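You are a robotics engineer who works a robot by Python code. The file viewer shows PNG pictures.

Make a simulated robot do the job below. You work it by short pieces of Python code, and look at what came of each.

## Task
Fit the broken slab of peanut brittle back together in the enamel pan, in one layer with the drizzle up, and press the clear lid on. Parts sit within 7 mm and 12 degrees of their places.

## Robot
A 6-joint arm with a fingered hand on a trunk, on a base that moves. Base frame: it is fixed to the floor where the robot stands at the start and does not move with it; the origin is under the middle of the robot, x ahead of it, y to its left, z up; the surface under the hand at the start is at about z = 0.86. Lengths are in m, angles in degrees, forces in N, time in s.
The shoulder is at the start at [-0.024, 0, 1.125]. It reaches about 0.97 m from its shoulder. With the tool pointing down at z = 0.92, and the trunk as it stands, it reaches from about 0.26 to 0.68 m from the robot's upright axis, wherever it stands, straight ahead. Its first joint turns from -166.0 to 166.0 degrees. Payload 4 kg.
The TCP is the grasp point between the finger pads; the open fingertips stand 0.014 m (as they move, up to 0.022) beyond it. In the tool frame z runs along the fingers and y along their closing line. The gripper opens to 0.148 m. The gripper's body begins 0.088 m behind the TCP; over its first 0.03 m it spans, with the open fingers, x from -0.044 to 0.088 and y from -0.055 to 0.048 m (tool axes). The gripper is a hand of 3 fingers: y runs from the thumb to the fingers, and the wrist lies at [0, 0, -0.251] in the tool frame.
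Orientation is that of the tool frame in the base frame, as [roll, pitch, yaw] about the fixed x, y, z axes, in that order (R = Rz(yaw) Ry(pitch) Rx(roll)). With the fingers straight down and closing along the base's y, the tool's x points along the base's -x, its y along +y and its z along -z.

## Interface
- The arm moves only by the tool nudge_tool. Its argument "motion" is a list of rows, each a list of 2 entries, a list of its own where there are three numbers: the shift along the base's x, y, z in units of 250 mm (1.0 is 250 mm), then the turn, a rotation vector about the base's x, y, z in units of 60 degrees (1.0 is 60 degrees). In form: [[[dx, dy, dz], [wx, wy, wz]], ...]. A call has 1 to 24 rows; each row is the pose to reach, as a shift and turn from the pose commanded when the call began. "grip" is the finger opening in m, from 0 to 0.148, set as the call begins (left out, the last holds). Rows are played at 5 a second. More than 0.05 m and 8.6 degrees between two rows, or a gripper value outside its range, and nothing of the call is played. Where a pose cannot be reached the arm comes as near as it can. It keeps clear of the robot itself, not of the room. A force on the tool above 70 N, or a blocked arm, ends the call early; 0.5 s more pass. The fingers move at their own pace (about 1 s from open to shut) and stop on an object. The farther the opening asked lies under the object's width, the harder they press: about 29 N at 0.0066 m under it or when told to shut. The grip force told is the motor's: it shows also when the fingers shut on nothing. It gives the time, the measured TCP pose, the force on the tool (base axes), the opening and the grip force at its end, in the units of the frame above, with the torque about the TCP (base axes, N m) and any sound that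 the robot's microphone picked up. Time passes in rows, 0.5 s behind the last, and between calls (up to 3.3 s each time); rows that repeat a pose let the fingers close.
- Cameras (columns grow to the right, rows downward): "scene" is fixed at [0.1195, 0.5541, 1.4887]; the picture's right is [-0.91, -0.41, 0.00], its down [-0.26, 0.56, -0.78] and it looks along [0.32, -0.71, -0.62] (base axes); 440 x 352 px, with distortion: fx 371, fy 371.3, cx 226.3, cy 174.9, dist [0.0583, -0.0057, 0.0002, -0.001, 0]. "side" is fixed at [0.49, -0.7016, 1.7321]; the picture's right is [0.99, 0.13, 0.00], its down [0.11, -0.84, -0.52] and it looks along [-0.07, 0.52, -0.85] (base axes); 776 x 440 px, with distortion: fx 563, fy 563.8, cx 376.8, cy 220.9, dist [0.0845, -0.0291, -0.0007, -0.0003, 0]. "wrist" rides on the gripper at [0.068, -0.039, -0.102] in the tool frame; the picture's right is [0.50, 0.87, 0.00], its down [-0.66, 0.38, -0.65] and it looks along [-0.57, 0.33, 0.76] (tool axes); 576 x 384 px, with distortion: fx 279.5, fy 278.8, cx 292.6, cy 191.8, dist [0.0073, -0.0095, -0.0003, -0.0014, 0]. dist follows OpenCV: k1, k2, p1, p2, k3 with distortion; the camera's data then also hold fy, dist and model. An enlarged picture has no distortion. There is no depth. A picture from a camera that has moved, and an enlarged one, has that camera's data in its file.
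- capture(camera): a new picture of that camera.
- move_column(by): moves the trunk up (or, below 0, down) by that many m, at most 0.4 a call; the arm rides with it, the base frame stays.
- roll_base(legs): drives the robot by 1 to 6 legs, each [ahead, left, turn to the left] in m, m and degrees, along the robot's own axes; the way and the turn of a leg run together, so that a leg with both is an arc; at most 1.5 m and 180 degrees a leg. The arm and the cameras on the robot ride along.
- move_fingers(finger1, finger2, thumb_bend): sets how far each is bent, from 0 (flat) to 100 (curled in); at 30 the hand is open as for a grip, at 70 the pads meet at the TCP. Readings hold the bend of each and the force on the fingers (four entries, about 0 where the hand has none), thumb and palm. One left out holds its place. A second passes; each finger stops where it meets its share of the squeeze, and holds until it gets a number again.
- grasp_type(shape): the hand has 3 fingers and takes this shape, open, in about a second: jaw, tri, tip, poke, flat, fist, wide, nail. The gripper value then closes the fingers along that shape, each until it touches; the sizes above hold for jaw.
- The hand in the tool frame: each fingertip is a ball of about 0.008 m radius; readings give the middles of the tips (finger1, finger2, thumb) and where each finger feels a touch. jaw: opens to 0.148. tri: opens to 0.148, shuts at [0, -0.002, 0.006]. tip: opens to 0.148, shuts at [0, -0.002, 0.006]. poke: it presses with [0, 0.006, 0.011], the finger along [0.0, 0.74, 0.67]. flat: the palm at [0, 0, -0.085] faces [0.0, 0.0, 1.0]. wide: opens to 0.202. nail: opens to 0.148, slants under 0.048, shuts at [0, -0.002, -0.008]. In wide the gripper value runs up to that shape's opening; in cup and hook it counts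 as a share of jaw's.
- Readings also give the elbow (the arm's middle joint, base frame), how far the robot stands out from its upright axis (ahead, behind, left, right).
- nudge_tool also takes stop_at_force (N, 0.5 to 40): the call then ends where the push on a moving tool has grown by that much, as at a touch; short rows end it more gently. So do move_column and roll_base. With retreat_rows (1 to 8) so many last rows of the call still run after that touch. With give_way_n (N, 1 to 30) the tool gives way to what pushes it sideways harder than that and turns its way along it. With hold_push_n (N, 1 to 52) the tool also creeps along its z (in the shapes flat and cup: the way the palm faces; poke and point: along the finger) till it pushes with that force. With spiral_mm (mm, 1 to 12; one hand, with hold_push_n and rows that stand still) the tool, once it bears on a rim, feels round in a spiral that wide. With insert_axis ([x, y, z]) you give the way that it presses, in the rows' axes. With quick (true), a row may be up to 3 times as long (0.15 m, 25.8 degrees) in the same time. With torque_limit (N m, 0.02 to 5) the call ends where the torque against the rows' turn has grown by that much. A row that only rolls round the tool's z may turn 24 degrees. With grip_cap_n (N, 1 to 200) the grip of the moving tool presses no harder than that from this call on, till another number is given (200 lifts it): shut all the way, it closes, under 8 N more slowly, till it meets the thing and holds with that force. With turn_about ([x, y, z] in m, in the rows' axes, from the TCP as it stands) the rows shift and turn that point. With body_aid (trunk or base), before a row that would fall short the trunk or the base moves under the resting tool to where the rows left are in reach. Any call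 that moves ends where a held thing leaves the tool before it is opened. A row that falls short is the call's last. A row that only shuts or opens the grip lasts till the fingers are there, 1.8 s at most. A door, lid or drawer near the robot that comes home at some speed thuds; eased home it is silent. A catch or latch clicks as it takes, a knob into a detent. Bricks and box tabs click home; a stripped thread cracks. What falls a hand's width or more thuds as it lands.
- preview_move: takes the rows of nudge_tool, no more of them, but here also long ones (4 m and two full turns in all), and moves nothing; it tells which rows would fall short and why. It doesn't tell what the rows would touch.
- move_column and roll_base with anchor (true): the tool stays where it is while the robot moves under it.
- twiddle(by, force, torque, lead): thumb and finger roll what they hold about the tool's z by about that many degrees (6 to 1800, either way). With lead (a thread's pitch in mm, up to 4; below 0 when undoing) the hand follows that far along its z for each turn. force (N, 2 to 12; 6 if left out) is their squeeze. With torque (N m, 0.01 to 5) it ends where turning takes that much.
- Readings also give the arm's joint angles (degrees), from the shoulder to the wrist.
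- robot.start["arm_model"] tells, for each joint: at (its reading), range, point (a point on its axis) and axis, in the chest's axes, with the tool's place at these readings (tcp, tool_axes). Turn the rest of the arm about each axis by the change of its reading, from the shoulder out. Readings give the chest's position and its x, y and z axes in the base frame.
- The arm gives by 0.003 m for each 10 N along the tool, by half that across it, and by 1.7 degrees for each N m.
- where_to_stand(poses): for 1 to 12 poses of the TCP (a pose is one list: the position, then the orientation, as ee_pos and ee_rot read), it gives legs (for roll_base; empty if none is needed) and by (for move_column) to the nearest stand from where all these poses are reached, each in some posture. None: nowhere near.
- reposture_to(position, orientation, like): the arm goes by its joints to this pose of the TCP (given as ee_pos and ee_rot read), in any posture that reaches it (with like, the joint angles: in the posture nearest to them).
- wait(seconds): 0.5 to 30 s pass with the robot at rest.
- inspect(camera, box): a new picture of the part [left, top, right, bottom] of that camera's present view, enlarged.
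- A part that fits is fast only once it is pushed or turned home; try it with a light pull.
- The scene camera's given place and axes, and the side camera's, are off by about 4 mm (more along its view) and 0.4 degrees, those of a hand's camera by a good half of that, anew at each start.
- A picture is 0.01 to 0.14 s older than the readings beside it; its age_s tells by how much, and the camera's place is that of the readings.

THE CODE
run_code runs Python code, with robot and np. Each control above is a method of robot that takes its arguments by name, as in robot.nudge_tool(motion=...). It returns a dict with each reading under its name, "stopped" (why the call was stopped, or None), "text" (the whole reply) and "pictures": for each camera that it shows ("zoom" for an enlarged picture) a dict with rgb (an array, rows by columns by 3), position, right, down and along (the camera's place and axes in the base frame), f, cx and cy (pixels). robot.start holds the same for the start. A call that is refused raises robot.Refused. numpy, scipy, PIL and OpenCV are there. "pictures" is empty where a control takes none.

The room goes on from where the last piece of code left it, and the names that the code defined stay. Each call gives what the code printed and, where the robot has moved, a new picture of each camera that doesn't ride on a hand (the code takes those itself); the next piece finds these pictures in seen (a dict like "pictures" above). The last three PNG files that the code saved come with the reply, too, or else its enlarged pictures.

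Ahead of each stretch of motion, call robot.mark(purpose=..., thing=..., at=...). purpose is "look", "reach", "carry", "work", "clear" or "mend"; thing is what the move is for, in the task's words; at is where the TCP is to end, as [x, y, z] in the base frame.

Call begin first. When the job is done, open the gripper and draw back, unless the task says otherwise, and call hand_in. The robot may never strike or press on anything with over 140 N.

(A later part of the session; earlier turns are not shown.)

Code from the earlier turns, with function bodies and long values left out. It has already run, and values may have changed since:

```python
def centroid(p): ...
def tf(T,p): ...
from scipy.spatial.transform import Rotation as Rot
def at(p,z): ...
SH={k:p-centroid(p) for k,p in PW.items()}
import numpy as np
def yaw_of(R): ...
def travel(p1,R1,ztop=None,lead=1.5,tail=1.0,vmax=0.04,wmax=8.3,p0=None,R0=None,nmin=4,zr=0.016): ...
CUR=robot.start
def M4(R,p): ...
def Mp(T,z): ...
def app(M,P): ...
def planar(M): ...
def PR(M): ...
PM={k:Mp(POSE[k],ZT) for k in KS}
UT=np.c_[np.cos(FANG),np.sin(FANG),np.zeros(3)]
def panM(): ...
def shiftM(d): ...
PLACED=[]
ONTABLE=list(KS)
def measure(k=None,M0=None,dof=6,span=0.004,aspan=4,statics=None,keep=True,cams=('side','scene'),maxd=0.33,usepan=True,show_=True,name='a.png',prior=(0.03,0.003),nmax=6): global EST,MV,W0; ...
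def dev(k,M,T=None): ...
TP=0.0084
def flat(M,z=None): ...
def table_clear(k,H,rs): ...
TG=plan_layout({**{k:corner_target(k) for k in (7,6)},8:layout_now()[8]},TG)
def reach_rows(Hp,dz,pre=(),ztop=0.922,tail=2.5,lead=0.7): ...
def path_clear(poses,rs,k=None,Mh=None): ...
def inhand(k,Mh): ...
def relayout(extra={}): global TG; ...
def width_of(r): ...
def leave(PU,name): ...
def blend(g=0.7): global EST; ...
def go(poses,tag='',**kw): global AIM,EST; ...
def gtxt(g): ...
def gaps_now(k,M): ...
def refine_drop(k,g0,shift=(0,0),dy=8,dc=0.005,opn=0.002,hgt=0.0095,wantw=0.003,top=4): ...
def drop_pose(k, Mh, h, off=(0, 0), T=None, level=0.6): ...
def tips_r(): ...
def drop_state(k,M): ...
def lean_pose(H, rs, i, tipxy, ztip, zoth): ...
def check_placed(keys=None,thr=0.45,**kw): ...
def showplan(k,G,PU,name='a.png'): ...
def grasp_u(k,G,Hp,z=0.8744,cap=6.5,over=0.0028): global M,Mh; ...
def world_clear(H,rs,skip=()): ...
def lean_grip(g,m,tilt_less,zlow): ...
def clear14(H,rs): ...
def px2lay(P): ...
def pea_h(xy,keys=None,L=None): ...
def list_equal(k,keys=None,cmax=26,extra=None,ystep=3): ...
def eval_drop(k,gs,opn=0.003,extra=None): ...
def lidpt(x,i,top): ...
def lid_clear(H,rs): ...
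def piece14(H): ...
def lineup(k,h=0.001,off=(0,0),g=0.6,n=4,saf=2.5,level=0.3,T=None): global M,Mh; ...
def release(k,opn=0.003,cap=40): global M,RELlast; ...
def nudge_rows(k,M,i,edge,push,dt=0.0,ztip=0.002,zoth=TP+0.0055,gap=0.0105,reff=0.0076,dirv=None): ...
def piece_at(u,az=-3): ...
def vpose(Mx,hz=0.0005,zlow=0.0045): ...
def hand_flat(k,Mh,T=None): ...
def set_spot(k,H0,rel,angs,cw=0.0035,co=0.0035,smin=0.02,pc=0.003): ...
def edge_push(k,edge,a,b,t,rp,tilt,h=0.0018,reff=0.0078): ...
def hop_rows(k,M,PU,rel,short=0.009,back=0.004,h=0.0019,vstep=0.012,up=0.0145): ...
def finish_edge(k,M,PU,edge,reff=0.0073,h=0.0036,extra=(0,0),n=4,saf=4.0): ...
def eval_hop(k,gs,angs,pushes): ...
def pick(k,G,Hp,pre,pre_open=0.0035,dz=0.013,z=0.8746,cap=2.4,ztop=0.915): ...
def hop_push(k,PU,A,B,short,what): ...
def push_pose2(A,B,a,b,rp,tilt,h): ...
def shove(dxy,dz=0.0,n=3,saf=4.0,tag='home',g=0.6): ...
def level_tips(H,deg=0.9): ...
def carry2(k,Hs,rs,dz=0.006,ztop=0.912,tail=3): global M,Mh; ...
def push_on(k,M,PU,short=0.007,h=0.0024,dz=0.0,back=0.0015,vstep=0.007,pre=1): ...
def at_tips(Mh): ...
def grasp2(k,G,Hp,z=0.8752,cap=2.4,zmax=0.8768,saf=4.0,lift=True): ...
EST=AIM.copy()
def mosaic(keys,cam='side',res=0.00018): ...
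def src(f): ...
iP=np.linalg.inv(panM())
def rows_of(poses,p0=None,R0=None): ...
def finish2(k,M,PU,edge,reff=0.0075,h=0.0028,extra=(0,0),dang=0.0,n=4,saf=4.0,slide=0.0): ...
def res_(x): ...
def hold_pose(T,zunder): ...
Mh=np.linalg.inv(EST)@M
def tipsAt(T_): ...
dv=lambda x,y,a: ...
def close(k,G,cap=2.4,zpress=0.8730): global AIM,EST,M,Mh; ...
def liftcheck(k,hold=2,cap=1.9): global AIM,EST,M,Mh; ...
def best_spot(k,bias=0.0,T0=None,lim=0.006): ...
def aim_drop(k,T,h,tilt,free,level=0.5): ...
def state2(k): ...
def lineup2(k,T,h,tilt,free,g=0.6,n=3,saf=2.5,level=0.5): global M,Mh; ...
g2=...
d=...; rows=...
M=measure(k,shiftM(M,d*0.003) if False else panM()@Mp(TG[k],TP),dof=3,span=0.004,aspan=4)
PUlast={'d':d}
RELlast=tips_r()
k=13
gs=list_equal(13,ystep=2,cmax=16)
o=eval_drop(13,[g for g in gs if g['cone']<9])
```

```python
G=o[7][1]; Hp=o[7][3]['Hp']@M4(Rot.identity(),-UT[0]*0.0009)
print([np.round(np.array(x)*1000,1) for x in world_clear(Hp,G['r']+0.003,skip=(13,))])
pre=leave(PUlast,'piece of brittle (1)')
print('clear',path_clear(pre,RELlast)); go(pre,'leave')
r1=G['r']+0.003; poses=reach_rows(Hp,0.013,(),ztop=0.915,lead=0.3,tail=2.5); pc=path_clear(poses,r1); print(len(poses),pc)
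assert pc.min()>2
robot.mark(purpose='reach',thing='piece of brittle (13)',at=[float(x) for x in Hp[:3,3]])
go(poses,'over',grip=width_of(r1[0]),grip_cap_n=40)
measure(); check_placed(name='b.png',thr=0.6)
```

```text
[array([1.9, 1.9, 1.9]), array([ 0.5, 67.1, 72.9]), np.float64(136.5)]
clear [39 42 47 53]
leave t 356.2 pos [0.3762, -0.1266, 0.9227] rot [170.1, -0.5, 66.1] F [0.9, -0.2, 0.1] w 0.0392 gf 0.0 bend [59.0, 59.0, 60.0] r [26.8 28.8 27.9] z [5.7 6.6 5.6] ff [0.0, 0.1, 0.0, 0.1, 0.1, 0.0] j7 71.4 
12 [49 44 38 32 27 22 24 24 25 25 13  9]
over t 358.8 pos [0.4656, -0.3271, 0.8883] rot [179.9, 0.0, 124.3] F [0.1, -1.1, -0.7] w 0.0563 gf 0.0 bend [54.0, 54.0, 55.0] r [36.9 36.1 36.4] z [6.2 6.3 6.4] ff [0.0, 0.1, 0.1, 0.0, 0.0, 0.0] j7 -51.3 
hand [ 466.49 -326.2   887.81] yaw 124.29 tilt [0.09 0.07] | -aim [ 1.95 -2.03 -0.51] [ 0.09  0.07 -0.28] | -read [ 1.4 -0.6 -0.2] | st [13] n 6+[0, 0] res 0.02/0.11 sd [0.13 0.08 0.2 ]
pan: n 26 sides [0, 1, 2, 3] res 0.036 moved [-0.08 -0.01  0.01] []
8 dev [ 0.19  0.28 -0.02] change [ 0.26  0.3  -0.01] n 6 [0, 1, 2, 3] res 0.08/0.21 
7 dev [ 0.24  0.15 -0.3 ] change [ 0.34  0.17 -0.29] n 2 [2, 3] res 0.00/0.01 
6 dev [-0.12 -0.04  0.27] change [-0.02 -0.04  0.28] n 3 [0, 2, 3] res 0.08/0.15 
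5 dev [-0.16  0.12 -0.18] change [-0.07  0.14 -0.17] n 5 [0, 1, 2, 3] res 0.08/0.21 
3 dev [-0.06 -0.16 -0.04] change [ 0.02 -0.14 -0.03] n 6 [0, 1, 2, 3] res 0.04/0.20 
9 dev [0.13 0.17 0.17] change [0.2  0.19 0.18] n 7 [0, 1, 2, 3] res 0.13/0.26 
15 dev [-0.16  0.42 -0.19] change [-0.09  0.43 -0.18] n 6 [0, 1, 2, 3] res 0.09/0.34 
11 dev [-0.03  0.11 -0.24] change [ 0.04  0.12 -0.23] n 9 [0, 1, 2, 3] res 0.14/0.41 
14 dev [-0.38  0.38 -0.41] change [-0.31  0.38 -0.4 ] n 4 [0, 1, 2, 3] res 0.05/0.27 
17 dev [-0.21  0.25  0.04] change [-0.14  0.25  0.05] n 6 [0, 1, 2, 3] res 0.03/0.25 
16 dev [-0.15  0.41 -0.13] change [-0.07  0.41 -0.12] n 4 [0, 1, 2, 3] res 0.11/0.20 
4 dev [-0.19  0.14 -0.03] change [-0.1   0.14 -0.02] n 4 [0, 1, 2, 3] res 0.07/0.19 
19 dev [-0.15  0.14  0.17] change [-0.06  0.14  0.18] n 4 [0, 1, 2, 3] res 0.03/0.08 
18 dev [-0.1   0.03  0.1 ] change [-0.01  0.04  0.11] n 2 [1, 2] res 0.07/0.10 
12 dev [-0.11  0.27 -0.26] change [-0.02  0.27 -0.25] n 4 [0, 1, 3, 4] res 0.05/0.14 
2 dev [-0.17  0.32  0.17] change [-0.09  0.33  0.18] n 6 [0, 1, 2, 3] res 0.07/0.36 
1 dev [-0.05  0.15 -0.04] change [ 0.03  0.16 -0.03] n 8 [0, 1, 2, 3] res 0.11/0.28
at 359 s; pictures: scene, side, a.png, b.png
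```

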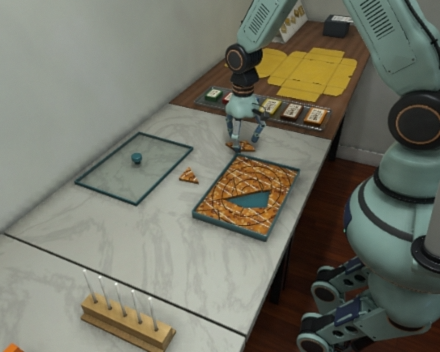

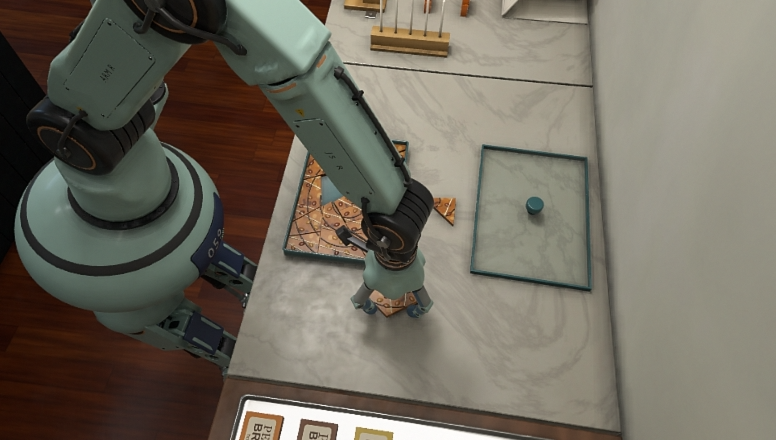

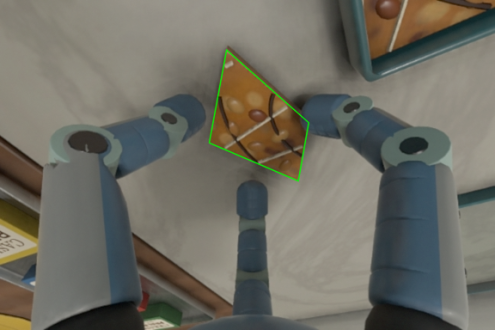

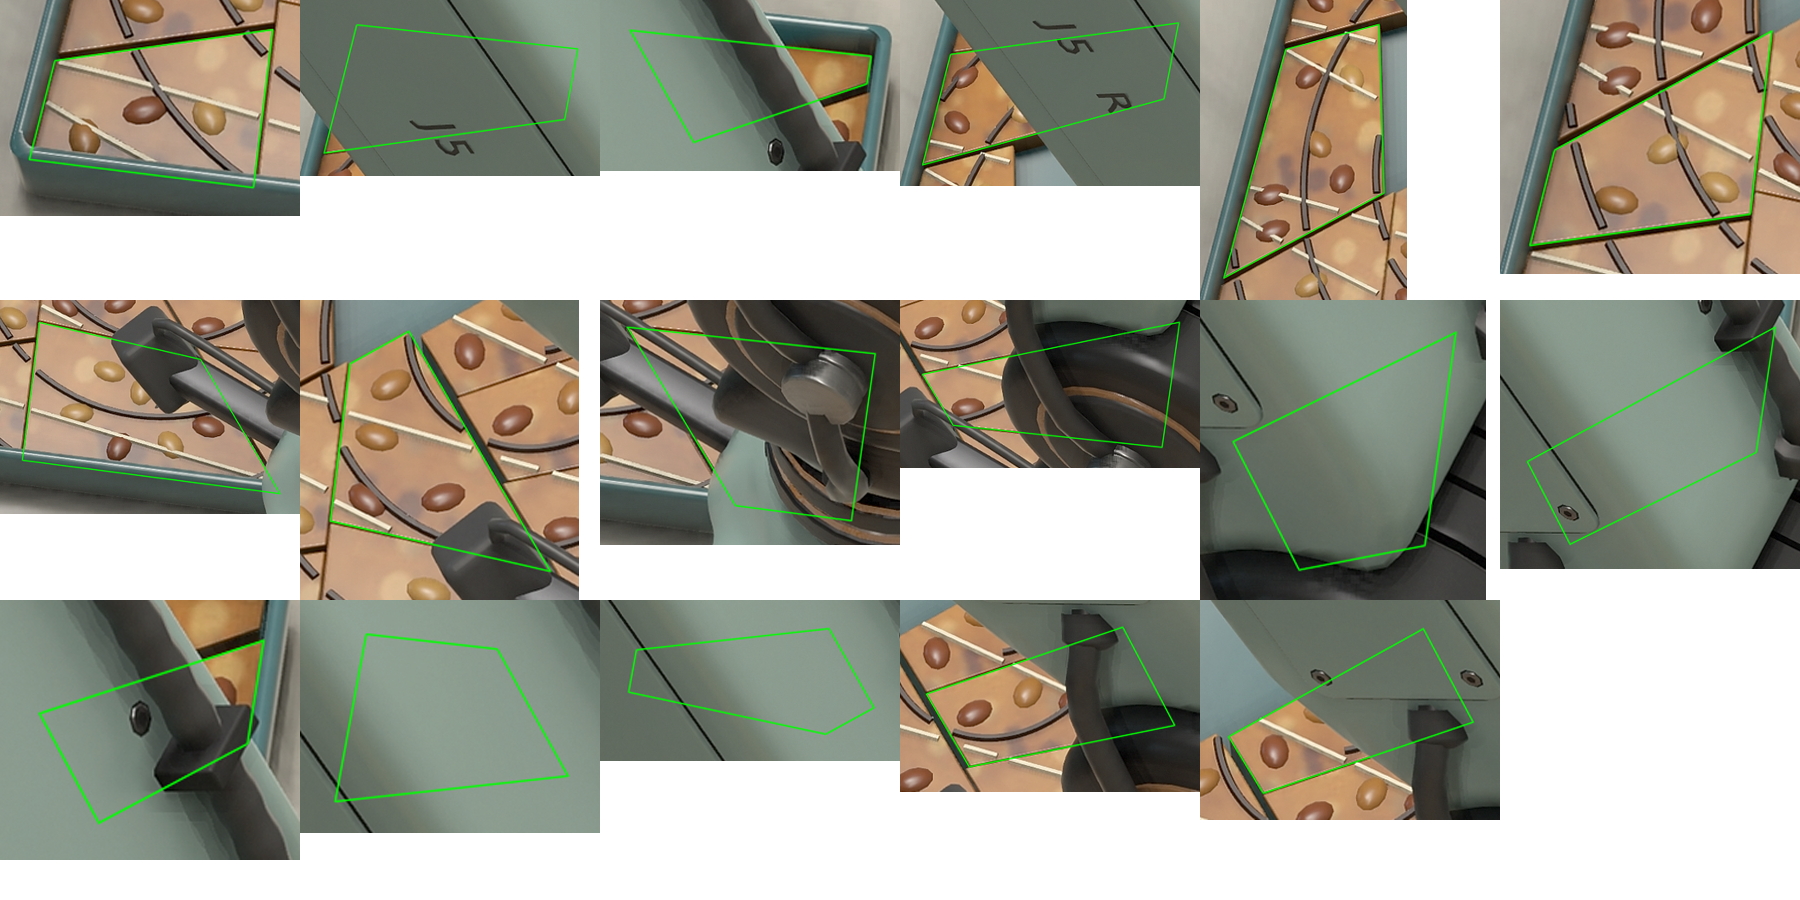

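```python
ok=grasp2(k,G,Hp,z=0.8752,cap=2.5); print(ok)
```

```text
down t 360.1 pos [0.4629, -0.3225, 0.875] rot [179.9, 0.0, 124.2] F [0.5, -0.7, -0.2] w 0.0565 gf 0.1 bend [55.0, 54.0, 55.0] r [36.9 36.1 36.4] z [6.2 6.3 6.4] ff [0.3, 0.4, 0.1, 0.0, 0.1, 0.0] j7 -51.1 
hand [ 463.87 -322.89  875.67] yaw 124.29 tilt [0.03 0.01] | -aim [-0.67  1.28  0.47] [-0.42 -0.02 -0.28] | -read [ 0.8 -0.9  0.5] | st [13] n 6+[0, 0] res 0.02/0.12 sd [0.13 0.07 0.18]
touch [[0.0521, 0.0273, -0.0058], [-0.0323, 0.0181, 0.0161], None]
close t 361.7 pos [0.4639, -0.3243, 0.8752] rot [179.9, 0.1, 124.2] F [-0.1, -0.2, 7.6] w 0.0476 gf 2.2 bend [57.0, 57.0, 57.0] r [33.5 32.4 31.1] z [6.2 6.5 6.4] ff [3.7, 5.9, 0.0, 0.0, 3.5, 0.0] j7 -51.1 
hand [ 464.11 -322.94  875.14] yaw 124.32 tilt [ 0.02 -0.12] | -aim [ 0.23 -0.05  2.14] [-0.01 -0.13  0.03] | -read [ 0.3 -0.3  0.2] | st [] n 1+[5, 10] res 0.03/0.15 sd [0.19 0.13 0.24]
 piece 13: ztop 869.22 tilt [-0.03 -0.03] sd [0.23 0.18 0.16 0.12 0.11 0.1 ]
in hand [1.96 4.76 5.93] [ 1.7995e+02 -9.0000e-02  1.2399e+02] tips (array([6.71, 7.53, 6.76]), array([-0.25, -0.55, -0.53]))
shift [0.56 1.72 0.09] 0.3 [[0.0239, 0.0154, 0.0088], [-0.0247, 0.0159, 0.0119], [0.001, -0.0293, 0.0092]]
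lift t 363.0 pos [0.4634, -0.3239, 0.882] rot [-180.0, -0.2, 124.2] F [-0.1, 0.1, -0.7] w 0.0486 gf 1.9 bend [57.0, 57.0, 57.0] r [33.5 32.4 31.6] z [6.2 6.5 6.1] ff [1.6, 1.4, 0.1, 0.0, 1.0, 0.0] j7 -51.1 
hand [ 463.19 -321.92  883.44] yaw 124.30 tilt [0.06 0.03] | -aim [-0.69  0.97  0.94] [0.03 0.02 0.01] | -read [-0.   0.8  1. ] | st [] n 1+[5, 7] res 0.02/0.09 sd [0.19 0.17 0.26]
 piece 13: ztop 877.29 tilt [0.32 0.51] sd [0.24 0.18 0.16 0.14 0.15 0.12]
in hand [1.77 4.88 6.15] [-179.73   -0.48  124.32] tips (array([6.9 , 7.28, 7.41]), array([-0.23, -0.04, -0.09]))
top at tips [6.01 6.39 6.04] slip [0.06 0.44 0.16] [[0.022, 0.0153, 0.0058], [-0.0221, 0.0159, 0.0064], [0.0013, -0.025, 0.0062]]
True
at 363 s; pictures: scene, side, a.png
```

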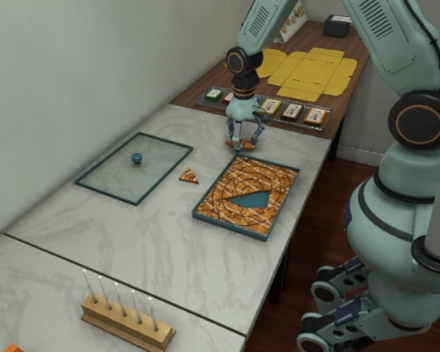

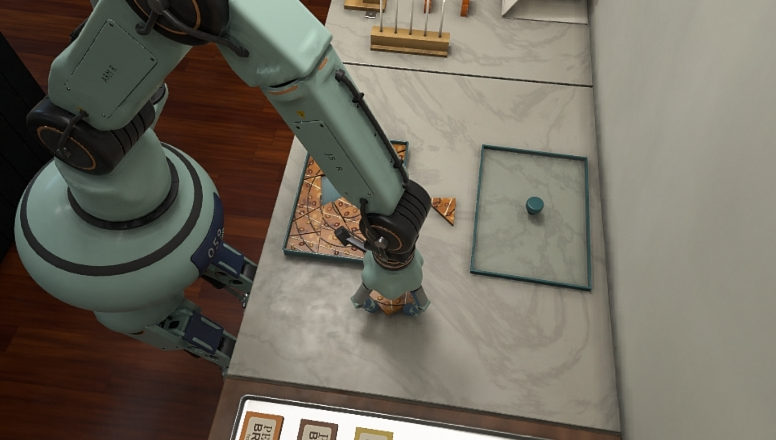

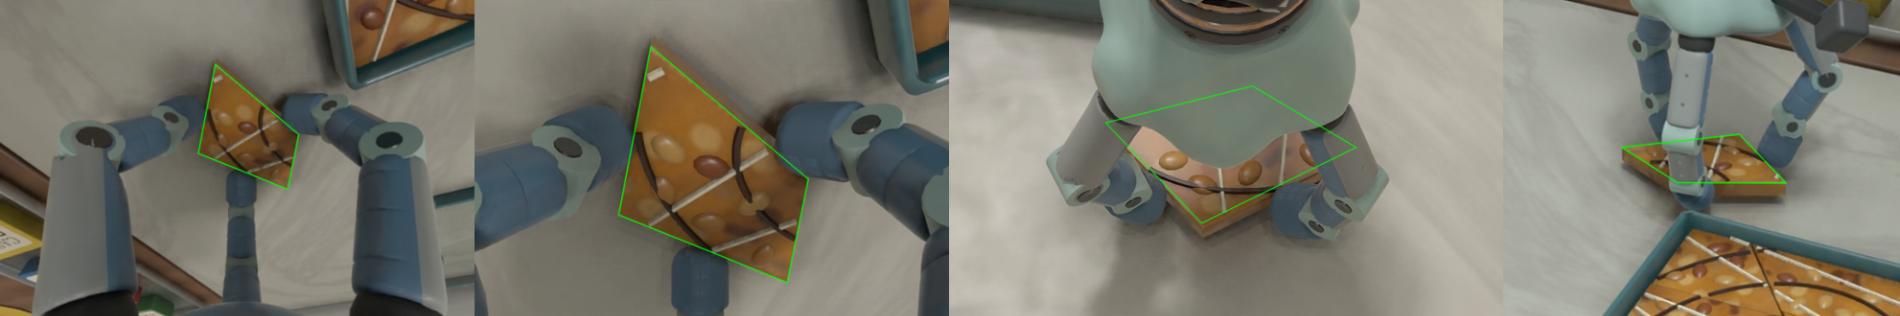

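```python
T13=best_spot(13,bias=0.0); Hs=drop_pose(k,Mh,0.003,T=T13); p1,R1=PR(Hs); p0,R0=PR(EST)
path=travel(p1+[0,0,0.002],R1,ztop=0.906,lead=1.0,tail=2.0,p0=p0,R0=R0,zr=0.012,wmax=12,vmax=0.045)
pc=path_clear(path,tips_r(),k,Mh); print(len(path),pc,[round(yaw_of(R)) for p_,R in path]); tx=robot.preview_move(motion=rows_of(path,p0,R0))['text']; print(tx[:100])
if tx.startswith('every') and pc.min()>2:
    blend(0.4); robot.mark(purpose='carry',thing='piece of brittle (13) into the pan',at=[float(x) for x in p1]); ONTABLE.remove(13)
    r=go(path,'carry',quick=True)
    if not r['stopped']:
        M=measure(k,lambda E:E@Mh); Mh=np.linalg.inv(EST)@M; inhand(k,Mh); state2(k)
```

```text
spot [-0.01 -0.08  0.08] {5: np.float64(1.55), 3: np.float64(1.48), 9: np.float64(1.66), 11: np.float64(2.41), 12: np.float64(1.54), 1: np.float64(4.88)}
14 [ 8 12  9  9  9  8 11 25 43 45 31 26 22 20] [124, 120, 109, 98, 86, 74, 62, 50, 38, 26, 15, 11, 11, 11]
every row is in reach
fingertips at the last pose, as now bent (base frame): [[0.36, -0.116, 0.885],
carry t 366.1 pos [0.3279, -0.106, 0.8921] rot [179.8, 0.1, 11.5] F [-1.0, -0.4, -0.2] w 0.0483 gf 1.9 bend [57.0, 57.0, 57.0] r [33.5 32.4 31. ] z [6.2 6.5 6. ] ff [1.9, 1.7, 0.0, 0.0, 1.0, 0.1] j7 108.2 
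hand [ 328.23 -103.98  891.84] yaw 11.51 tilt [-0.17  0.13] | -aim [-0.22 -0.45 -0.71] [ 0.03 -0.13  0.25] | -read [ 0.1  0.2 -0.1] | st [5, 3, 1, 11, 2, 9] n 24+[5, 6] res 0.05/0.21 sd [0.06 0.07 0.09]
 piece 13: ztop 885.92 tilt [-0.03 -0.28] sd [0.2  0.31 0.11 0.07 0.1  0.11]
in hand [2.04 4.99 5.92] [-179.68   -0.28  124.07] tips (array([6.59, 7.6 , 6.92]), array([-0.47, -0.34, -0.1 ]))
dev [-0.19  0.57  0.49] under [4.4 4.5 4.6 4.6] tips [4.8 5.  4.8] gaps at underside {5: 2.13, 3: 1.35, 9: 0.85, 11: 1.76, 12: 1.74, 1: 4.47} at_tips [5.77 6.11 5.91] [[0.0221, 0.015, 0.0065], [-0.0208, 0.0164, 0.0063], [0.0022, -0.0253, 0.0063]]
at 366 s; pictures: scene, side, a.png
```

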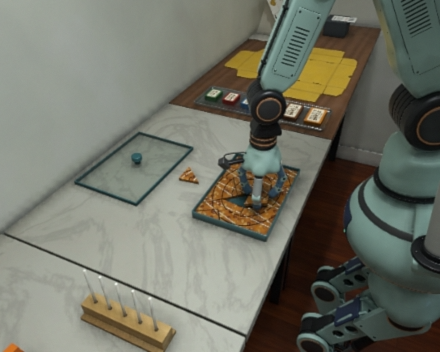

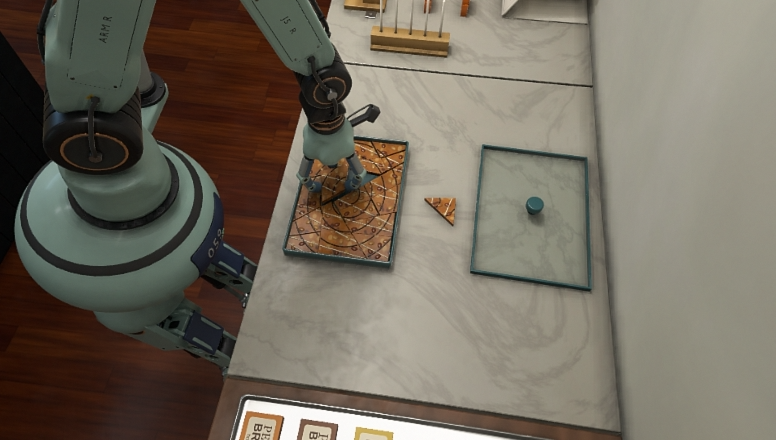

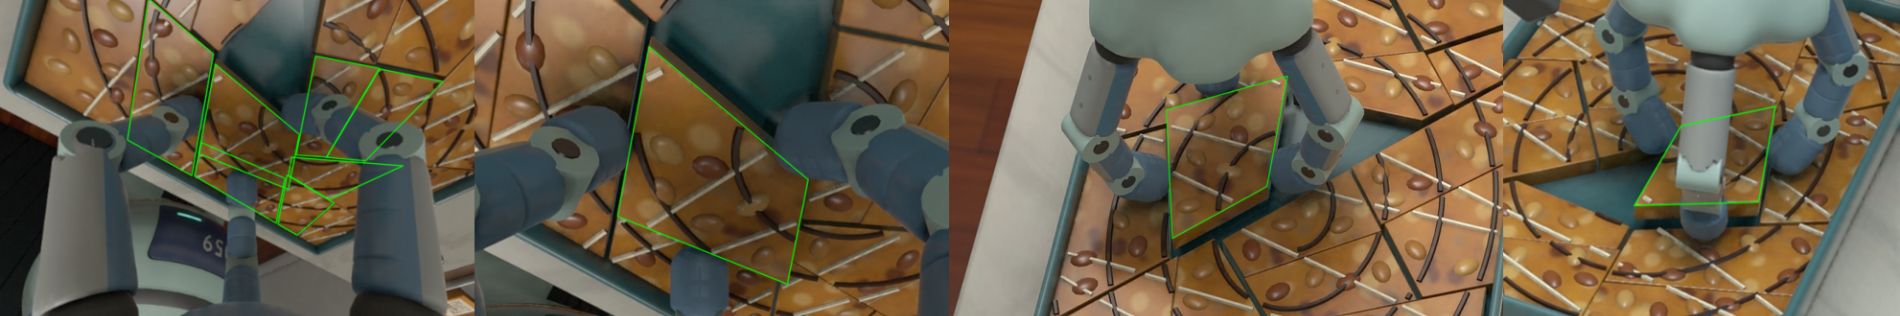

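```python
check_placed([5,3,9,11,12,1],thr=0.3,name='b.png')
T13=best_spot(13,bias=0.0)
gmin=lineup2(13,T13,0.0018,1.0,[0],n=3,level=0.3,g=0.7)
```

```text
pan: n 18 sides [0, 1, 2, 3] res 0.044 moved [-0.02  0.03  0.01] []
5 dev [-0.1   0.17 -0.18] change [ 0.03  0.17 -0.16] n 4 [0, 2, 3] res 0.09/0.21 
3 dev [ 0.04 -0.05 -0.  ] change [ 0.14 -0.04  0.02] n 6 [0, 1, 2, 3] res 0.06/0.16 
9 dev [0.09 0.17 0.16] change [0.17 0.17 0.18] n 7 [0, 1, 2, 3] res 0.10/0.27 
11 dev [-0.21  0.03  0.01] change [-0.12  0.02  0.03] n 6 [0, 1, 2, 3] res 0.14/0.41 
12 dev [-0.13 -0.07 -0.01] change [ 0.   -0.1   0.01] n 9 [0, 1, 2, 3, 4] res 0.14/0.30 
1 dev [-0.16  0.05 -0.12] change [-0.06  0.03 -0.1 ] n 7 [0, 1, 2, 3] res 0.07/0.29 
spot [-0.03 -0.11  0.11] {5: np.float64(1.55), 3: np.float64(1.48), 9: np.float64(1.66), 11: np.float64(2.41), 12: np.float64(1.54), 1: np.float64(4.88)}
aim under [1.6 0.9 0.8 1.2]
line up t 367.1 pos [0.3279, -0.1051, 0.8885] rot [-179.8, 0.7, 11.0] F [0.1, -0.6, 1.3] w 0.0483 gf 2.0 bend [57.0, 57.0, 57.0] r [33.5 32.4 31. ] z [6.2 6.5 6. ] ff [2.1, 3.0, 0.0, 0.0, 0.9, 0.1] j7 106.9 
hand [ 327.92 -103.19  888.47] yaw 11.05 tilt [0.15 0.78] | -aim [-0.42  0.37 -0.06] [-0.15 -0.28  0.04] | -read [-0.3  0.5  0.5] | st [5, 1, 3, 11, 2, 9] n 27+[5, 7] res 0.06/0.24 sd [0.06 0.07 0.09]
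 piece 13: ztop 882.49 tilt [0.02 0.39] sd [0.2  0.3  0.1  0.07 0.09 0.1 ]
in hand [2.08 5.   5.92] [-1.7959e+02 -3.0000e-02  1.2394e+02] tips (array([6.54, 7.65, 6.92]), array([-0.49, -0.42,  0.06]))
dev [ 0.17 -0.2   0.14] under [1.3 1.2 0.9 1. ] tips [1.  1.8 1.6] gaps at underside {5: 1.13, 3: 1.16, 9: 2.04, 11: 2.83, 12: 2.0} at_tips [5.77 6.05 6.04] [[0.0223, 0.0149, 0.0063], [-0.0224, 0.0176, 0.0096], [0.0017, -0.0247, 0.0059]]
at 367 s; pictures: scene, side, b.png, a.png
```

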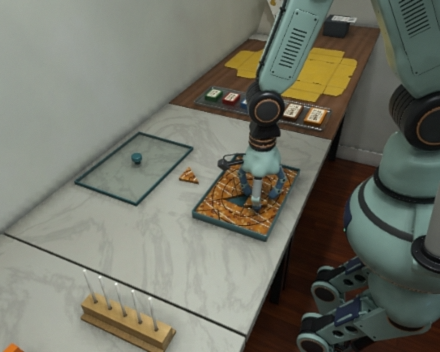

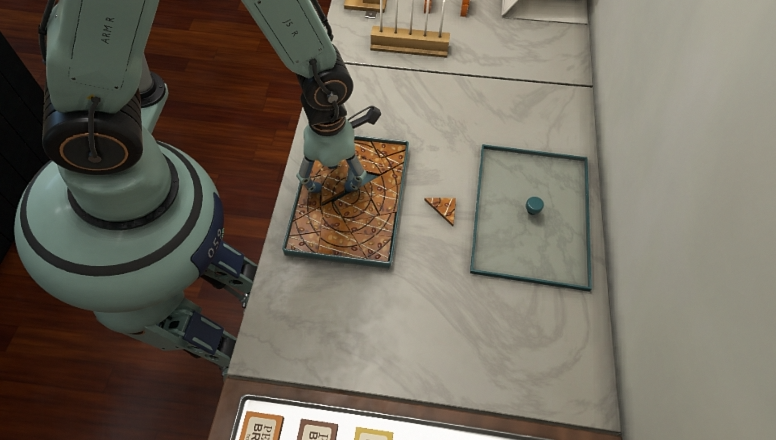

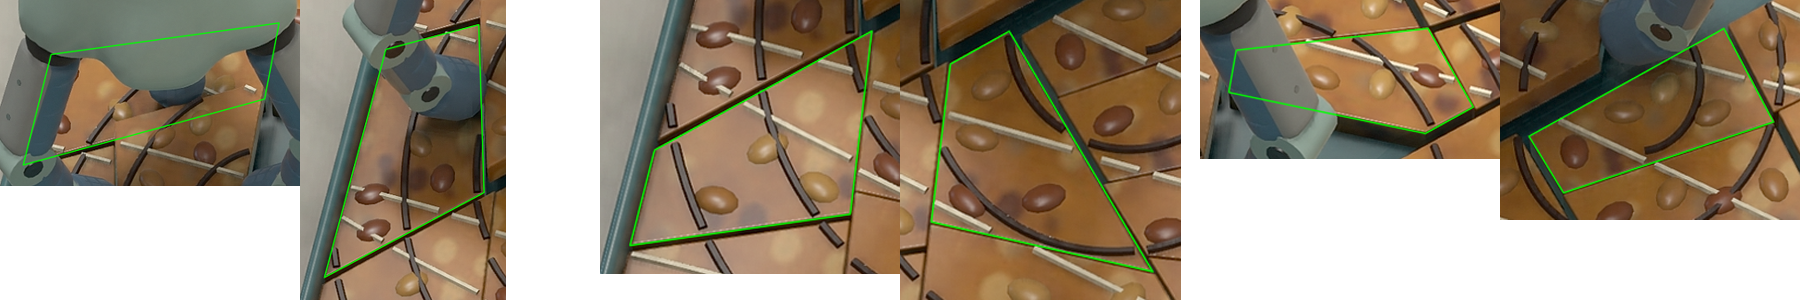

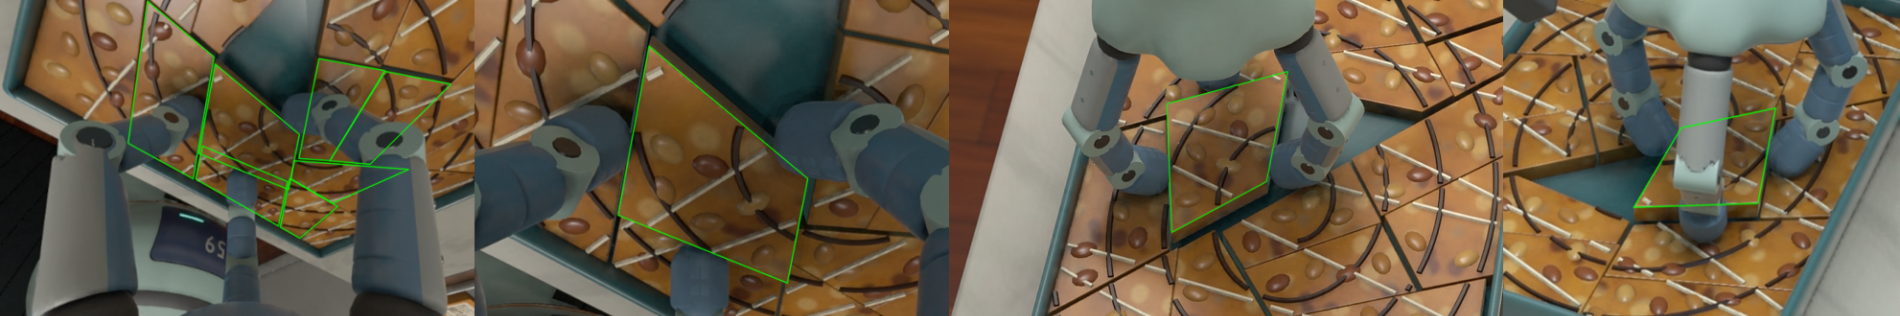

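```python
release(k,0.004); zt=(app(iP@M,at(SH[k],0))[:,2]-TP)*1000; print(np.round(zt,1))
```

```text
release t 368.0 pos [0.328, -0.105, 0.8886] rot [-179.8, 0.7, 11.0] F [0.9, -0.6, -0.2] w 0.0554 gf 0.0 bend [55.0, 55.0, 55.0] r [35.9 35.7 34.4] z [6.3 5.8 6.8] ff [0.0, 0.4, 0.1, 0.0, 0.1, 0.0] j7 106.9 
hand [ 327.97 -102.91  888.49] yaw 10.99 tilt [0.14 0.72] | -aim [0.05 0.28 0.02] [-0.   -0.06 -0.05] | -read [-0.2  0.6  0.5] | st [5, 1, 3, 11, 2, 9] n 26+[4, 7] res 0.05/0.35 sd [0.05 0.07 0.08]
 piece 13: ztop 873.01 tilt [-0.02 -0.1 ] sd [0.17 0.26 0.13 0.07 0.09 0.09]
[ 0.14  0.4  -1.4 ] moved [-0.03  0.6  -1.54] ({5: np.float64(1.3), 3: np.float64(0.32), 9: np.float64(2.57), 11: np.float64(2.89), 12: np.float64(0.92)}, {}) [None, [-0.0278, 0.022, 0.0143], None]
[-0.   0.   0.1  0. ]
at 368 s; pictures: scene, side, a.png
```

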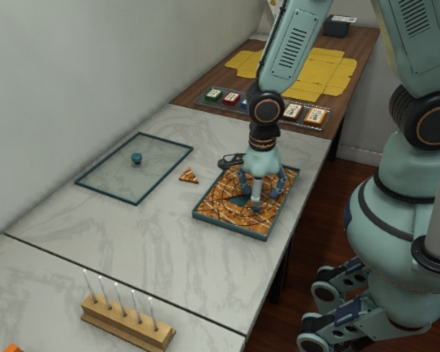

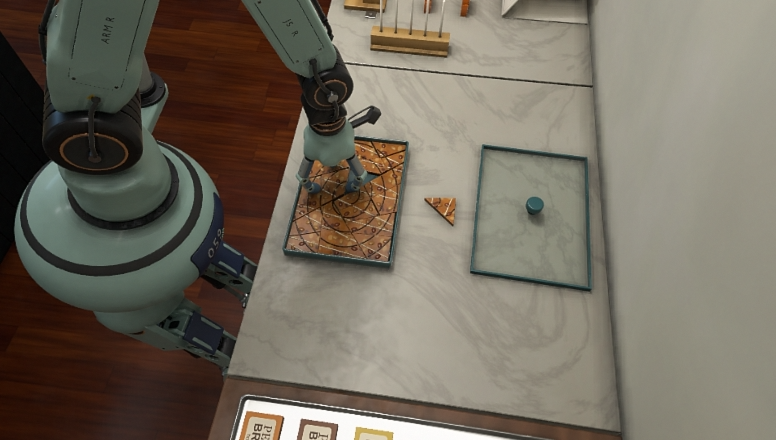

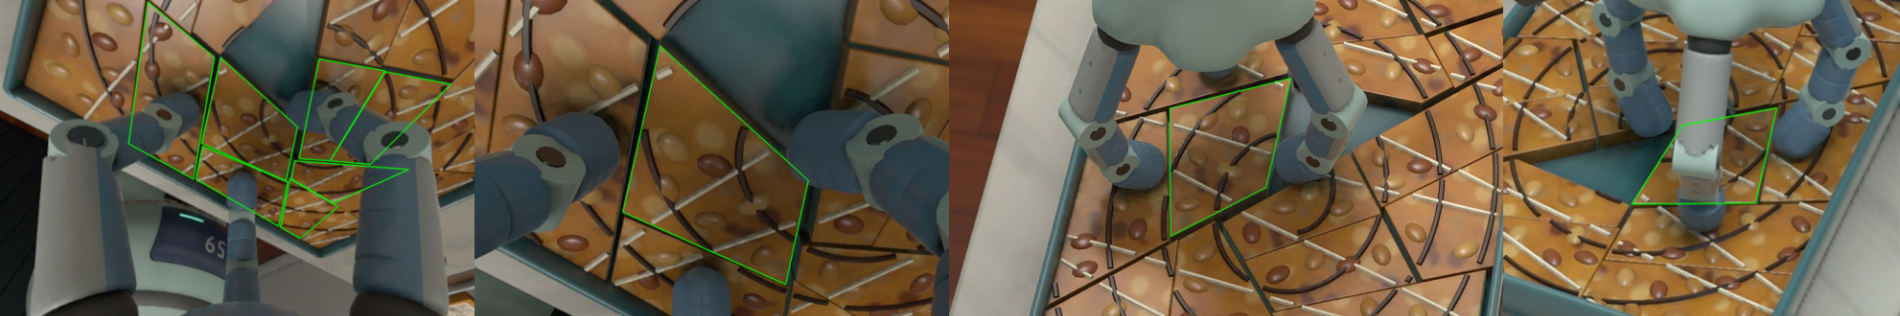

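```python
PM[k]=flat(M); PLACED.append(k); RELlast=tips_r(); check_placed([13,3,12,1,4],thr=0.3,name='b.png'); relayout()
k=10; T10=best_spot(10); gs=list_equal(10,ystep=2,cmax=12); print(np.round(tf(TG[10],SH[10])*1000,1))
o=eval_drop(10,[g for g in gs if g['cone']<3])
```

```text
pan: n 18 sides [0, 1, 2, 3] res 0.044 moved [-0.01 -0.01  0.  ] []
13 dev [ 0.12  0.41 -1.25] change [-0.02  0.02  0.16] n 7 [0, 1, 2, 3] res 0.06/0.17 
3 dev [ 0.04 -0.07 -0.01] change [ 0.15 -0.05  0.01] n 6 [0, 1, 2, 3] res 0.04/0.12 
12 dev [-0.15 -0.07  0.02] change [-0.01 -0.09  0.04] n 9 [0, 1, 2, 3, 4] res 0.13/0.31 
1 dev [-0.1  -0.06  0.07] change [ 0.01 -0.07  0.09] n 6 [0, 1, 2, 3] res 0.09/0.22 
4 dev [-0.17  0.03 -0.04] change [-0.04  0.   -0.02] n 7 [0, 1, 2, 3] res 0.10/0.17 
10 dev [-1.5 -0. ] -0.0 {1: 2.7, 4: 2.0, 12: 2.0, 13: 1.8}
spot [ 0.2  -0.27 -0.05] {5: np.float64(5.1), 4: np.float64(1.95), 12: np.float64(1.98), 1: np.float64(2.51), 13: np.float64(1.97)}
yaw 36 r [26. 26. 26.] edges [1 0 2] inc [ 5. 17.  6.] marg [21. 27. 36.] cone 10 bary [0.3  0.28 0.42] peanut [0.  3.3 0. ]
yaw 38 r [25. 25. 25.] edges [1 0 2] inc [ 7. 15.  4.] marg [22. 26. 36.] cone 6 bary [0.29 0.28 0.42] peanut [0.  3.5 0.5]
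yaw 40 r [25. 25. 25.] edges [1 0 2] inc [ 9. 13.  2.] marg [23. 25. 37.] cone 4 bary [0.29 0.29 0.42] peanut [0.  3.5 1. ]
yaw 42 r [25. 25. 25.] edges [1 0 2] inc [11. 11.  0.] marg [24. 24. 38.] cone 0 bary [0.29 0.29 0.42] peanut [0.  3.6 1.4]
yaw 44 r [25. 25. 25.] edges [1 0 2] inc [13.  9.  2.] marg [25. 23. 37.] cone 4 bary [0.28 0.3  0.42] peanut [0.3 3.6 1.8]
yaw 46 r [25. 25. 25.] edges [1 0 2] inc [15.  7.  4.] marg [26. 22. 37.] cone 6 bary [0.28 0.3  0.42] peanut [0.7 3.6 2.1]
yaw 48 r [26. 26. 26.] edges [1 0 2] inc [17.  5.  6.] marg [27. 21. 36.] cone 10 bary [0.28 0.3  0.42] peanut [1.1 3.5 2.4]
[[-49.1 -53.5]
 [  8.  -60.2]
 [  7.2  -3.2]]
0 8 42 [1 0 2] cone 0 {'turn': [127.0, 83.0], 'j7': [-36, -104], 'tc': 8.5, 'wall': np.float64(40.4)} 
1 358 162 [2 1 0] cone 0 {'turn': [247.0, 277.0], 'j7': [-156, 136], 'tc': 14.1, 'wall': np.float64(44.6)} 
2 4 282 [0 2 1] cone 0 {'turn': [7.0, 83.0], 'j7': [84, 16], 'tc': 8.5, 'wall': np.float64(40.4)}
at 368 s; pictures: b.png
```

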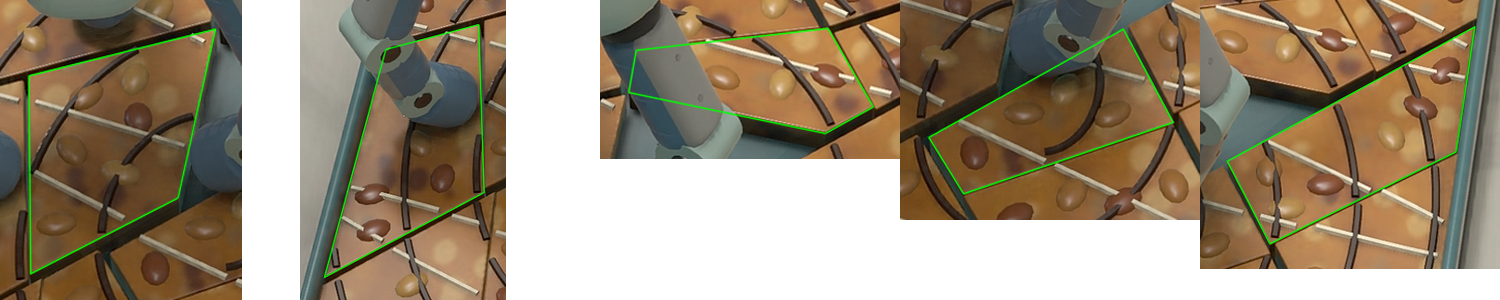

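```python
G=o[2][1]; Hp=o[2][3]['Hp']; print([np.round(np.array(x)*1000,1) for x in (world_clear(Hp,G['r']+0.0035,skip=())[:2])],lid_clear(Hp,G['r']+0.0035))
p0,R0=PR(EST); pre=[(p0+[0,0,z_],R0) for z_ in (0.004,0.012,0.022)]
robot.mark(purpose='clear',thing='piece of brittle (13)',at=[float(x) for x in pre[-1][0]])
ok=pick(k,G,Hp,pre,z=0.8752,cap=2.4); print(ok)
```

```text
[array([1.9, 1.9, 1.9]), array([103.1,  42.3,  60.7])] [10.  65.7 56.6]
clear [16 18 23]
leave t 369.0 pos [0.3287, -0.106, 0.91] rot [-179.7, 0.6, 11.0] F [0.8, 0.0, 0.2] w 0.0564 gf 0.1 bend [55.0, 55.0, 55.0] r [35.9 36.9 36.5] z [6.3 5.3 6.8] ff [0.0, 0.0, 0.1, 0.0, 0.0, 0.0] j7 105.7 
10 clear [32 42 34 18 18 18 35 53 49 45]
over t 371.4 pos [0.5413, -0.1273, 0.8875] rot [-179.8, -0.1, 17.9] F [0.8, 0.2, -0.7] w 0.0426 gf 0.2 bend [59.0, 59.0, 59.0] r [27.9 29.1 29.5] z [5.7 5.8 6. ] ff [0.0, 0.0, 0.1, 0.1, 0.0, 0.0] j7 83.7 
hand [ 540.54 -125.86  887.04] yaw 17.93 tilt [0.2  0.09] | -aim [-0.49 -0.9  -1.29] [ 0.2   0.09 -0.18] | -read [-0.3 -0.  -0.5] | st [10, 16, 4, 19, 17, 14] n 15+[0, 0] res 0.05/0.29 sd [0.17 0.14 0.29]
pan: n 34 sides [0, 1, 2, 3] res 0.045 moved [ 0.04 -0.02 -0.03] []
8 dev [ 0.23  0.33 -0.  ] change [ 0.25  0.31 -0.03] n 6 [0, 1, 2, 3] res 0.08/0.16 
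7 dev [0.37 0.18 0.01] change [ 0.26  0.16 -0.02] n 6 [0, 1, 2, 3] res 0.05/0.34 
6 dev [ 0.15 -0.46  0.04] change [ 0.04 -0.41  0.01] n 5 [0, 2, 3] res 0.09/0.29 
5 dev [0.1  0.02 0.01] change [ 0.02  0.01 -0.02] n 7 [0, 1, 2, 3] res 0.11/0.26 
3 dev [ 0.18 -0.01  0.04] change [ 0.14 -0.04  0.01] n 6 [0, 1, 2, 3] res 0.04/0.24 
9 dev [0.14 0.47 0.09] change [0.14 0.45 0.06] n 7 [0, 1, 2, 3] res 0.08/0.25 
15 dev [-0.13  0.34 -0.09] change [-0.11  0.36 -0.12] n 7 [0, 1, 2, 3] res 0.08/0.39 
11 dev [-0.12  0.03 -0.1 ] change [-0.13  0.04 -0.13] n 8 [0, 1, 2, 3] res 0.14/0.36 
14 dev [-0.33  0.18 -0.32] change [-0.31  0.23 -0.35] n 6 [0, 1, 2, 3] res 0.08/0.36 
17 dev [-0.14  0.11  0.19] change [-0.15  0.16  0.16] n 6 [0, 1, 2, 3] res 0.04/0.23 
16 dev [-0.06  0.11  0.01] change [-0.1   0.17 -0.02] n 7 [0, 1, 2, 3] res 0.09/0.33 
4 dev [ 0.03 -0.04  0.02] change [-0.04  0.01 -0.01] n 7 [0, 1, 2, 3] res 0.10/0.21 
19 dev [ 0.05 -0.05  0.15] change [-0.05  0.01  0.12] n 7 [0, 1, 2, 3] res 0.06/0.31 
18 dev [0.31 0.33 0.1 ] change [0.2  0.35 0.07] n 6 [0, 1, 2, 3] res 0.14/0.31 
12 dev [ 0.11 -0.19 -0.15] change [ 0.02 -0.16 -0.18] n 10 [0, 1, 2, 3, 4] res 0.12/0.35 
2 dev [-0.12  0.26  0.34] change [-0.14  0.29  0.31] n 7 [0, 1, 2, 3] res 0.07/0.38 
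1 dev [0.05 0.04 0.07] change [0.01 0.06 0.04] n 8 [0, 1, 2, 3] res 0.11/0.27 
13 dev [0.08 0.03 0.1 ] change [0.02 0.03 0.07] n 7 [0, 1, 2, 3] res 0.04/0.29 
down t 372.7 pos [0.5413, -0.1266, 0.8744] rot [179.8, -0.1, 18.4] F [-1.0, -0.5, -0.2] w 0.0426 gf 0.1 bend [59.0, 59.0, 59.0] r [27.9 29.1 29.5] z [5.7 5.8 6. ] ff [0.0, 0.0, 0.0, 0.0, 0.3, 0.0] j7 84.1 
hand [ 542.24 -125.35  874.42] yaw 18.44 tilt [-0.33 -0.11] | -aim [ 1.21 -0.4  -0.78] [-0.24  0.33  0.33] | -read [ 0.4 -0.  -0.3] | st [10, 16, 4, 17, 14, 2] n 17+[0, 0] res 0.06/0.28 sd [0.17 0.15 0.29]
touch None
close t 374.5 pos [0.5413, -0.1266, 0.874] rot [179.8, -0.1, 18.4] F [-0.8, -0.3, 1.5] w 0.0352 gf 2.2 bend [61.0, 61.0, 60.0] r [23.9 23.3 24.8] z [5.  5.3 5. ] ff [1.9, 2.4, 0.1, 0.0, 1.2, 0.1] j7 84.2 
hand [ 542.24 -125.32  873.98] yaw 18.48 tilt [-0.3  -0.12] | -aim [-0.01  0.03  0.98] [ 0.03 -0.01  0.03] | -read [0.1 0.1 0. ] | st [16, 4, 17, 14, 2, 12] n 16+[4, 7] res 0.04/0.27 sd [0.2  0.15 0.22]
 piece 10: ztop 869.18 tilt [0.47 0.28] sd [0.32 0.36 0.19 0.11 0.11 0.12]
in hand [-2.08  2.18  4.81] [-179.21   -0.37   16.01] tips (array([5.64, 6.03, 7.87]), array([ 0.02, -0.39, -0.59]))
shift [ 1.9  -0.79  0.05] 2.5 [[0.0169, 0.0097, 0.0091], [-0.0178, 0.0094, 0.009], [-0.0012, -0.0179, 0.0069]]
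lift t 376.0 pos [0.5401, -0.1272, 0.8842] rot [179.8, -0.1, 18.4] F [-0.4, -0.9, 0.0] w 0.0345 gf 2.0 bend [61.0, 61.0, 61.0] r [23.9 25.3 23.5] z [5.  5.8 6. ] ff [0.9, 1.1, 0.0, 0.1, 1.0, 0.1] j7 84.2 
hand [ 540.66 -124.66  883.69] yaw 18.41 tilt [-0.22 -0.12] | -aim [-1.58  0.69  1.19] [ 0.12 -0.01 -0.04] | -read [ 0.3  0.5 -0.2] | st [16, 4, 19, 17, 14, 2] n 13+[5, 7] res 0.03/0.22 sd [0.18 0.15 0.23]
 piece 10: ztop 878.48 tilt [-0.   -0.36] sd [0.32 0.33 0.17 0.1  0.11 0.11]
in hand [-2.3   2.1   5.22] [-179.8     0.24   16.3 ] tips (array([5.89, 7.89, 6.67]), array([ 0.12, -0.46, -0.85]))
top at tips [5.14 5.3  5.16] slip [0.2  0.42 0.63] [[0.0147, 0.0095, 0.0049], [-0.0162, 0.0093, 0.0059], [-0.0011, -0.0167, 0.0059]]
True
at 376 s; pictures: scene, side, b.png, a.png
```

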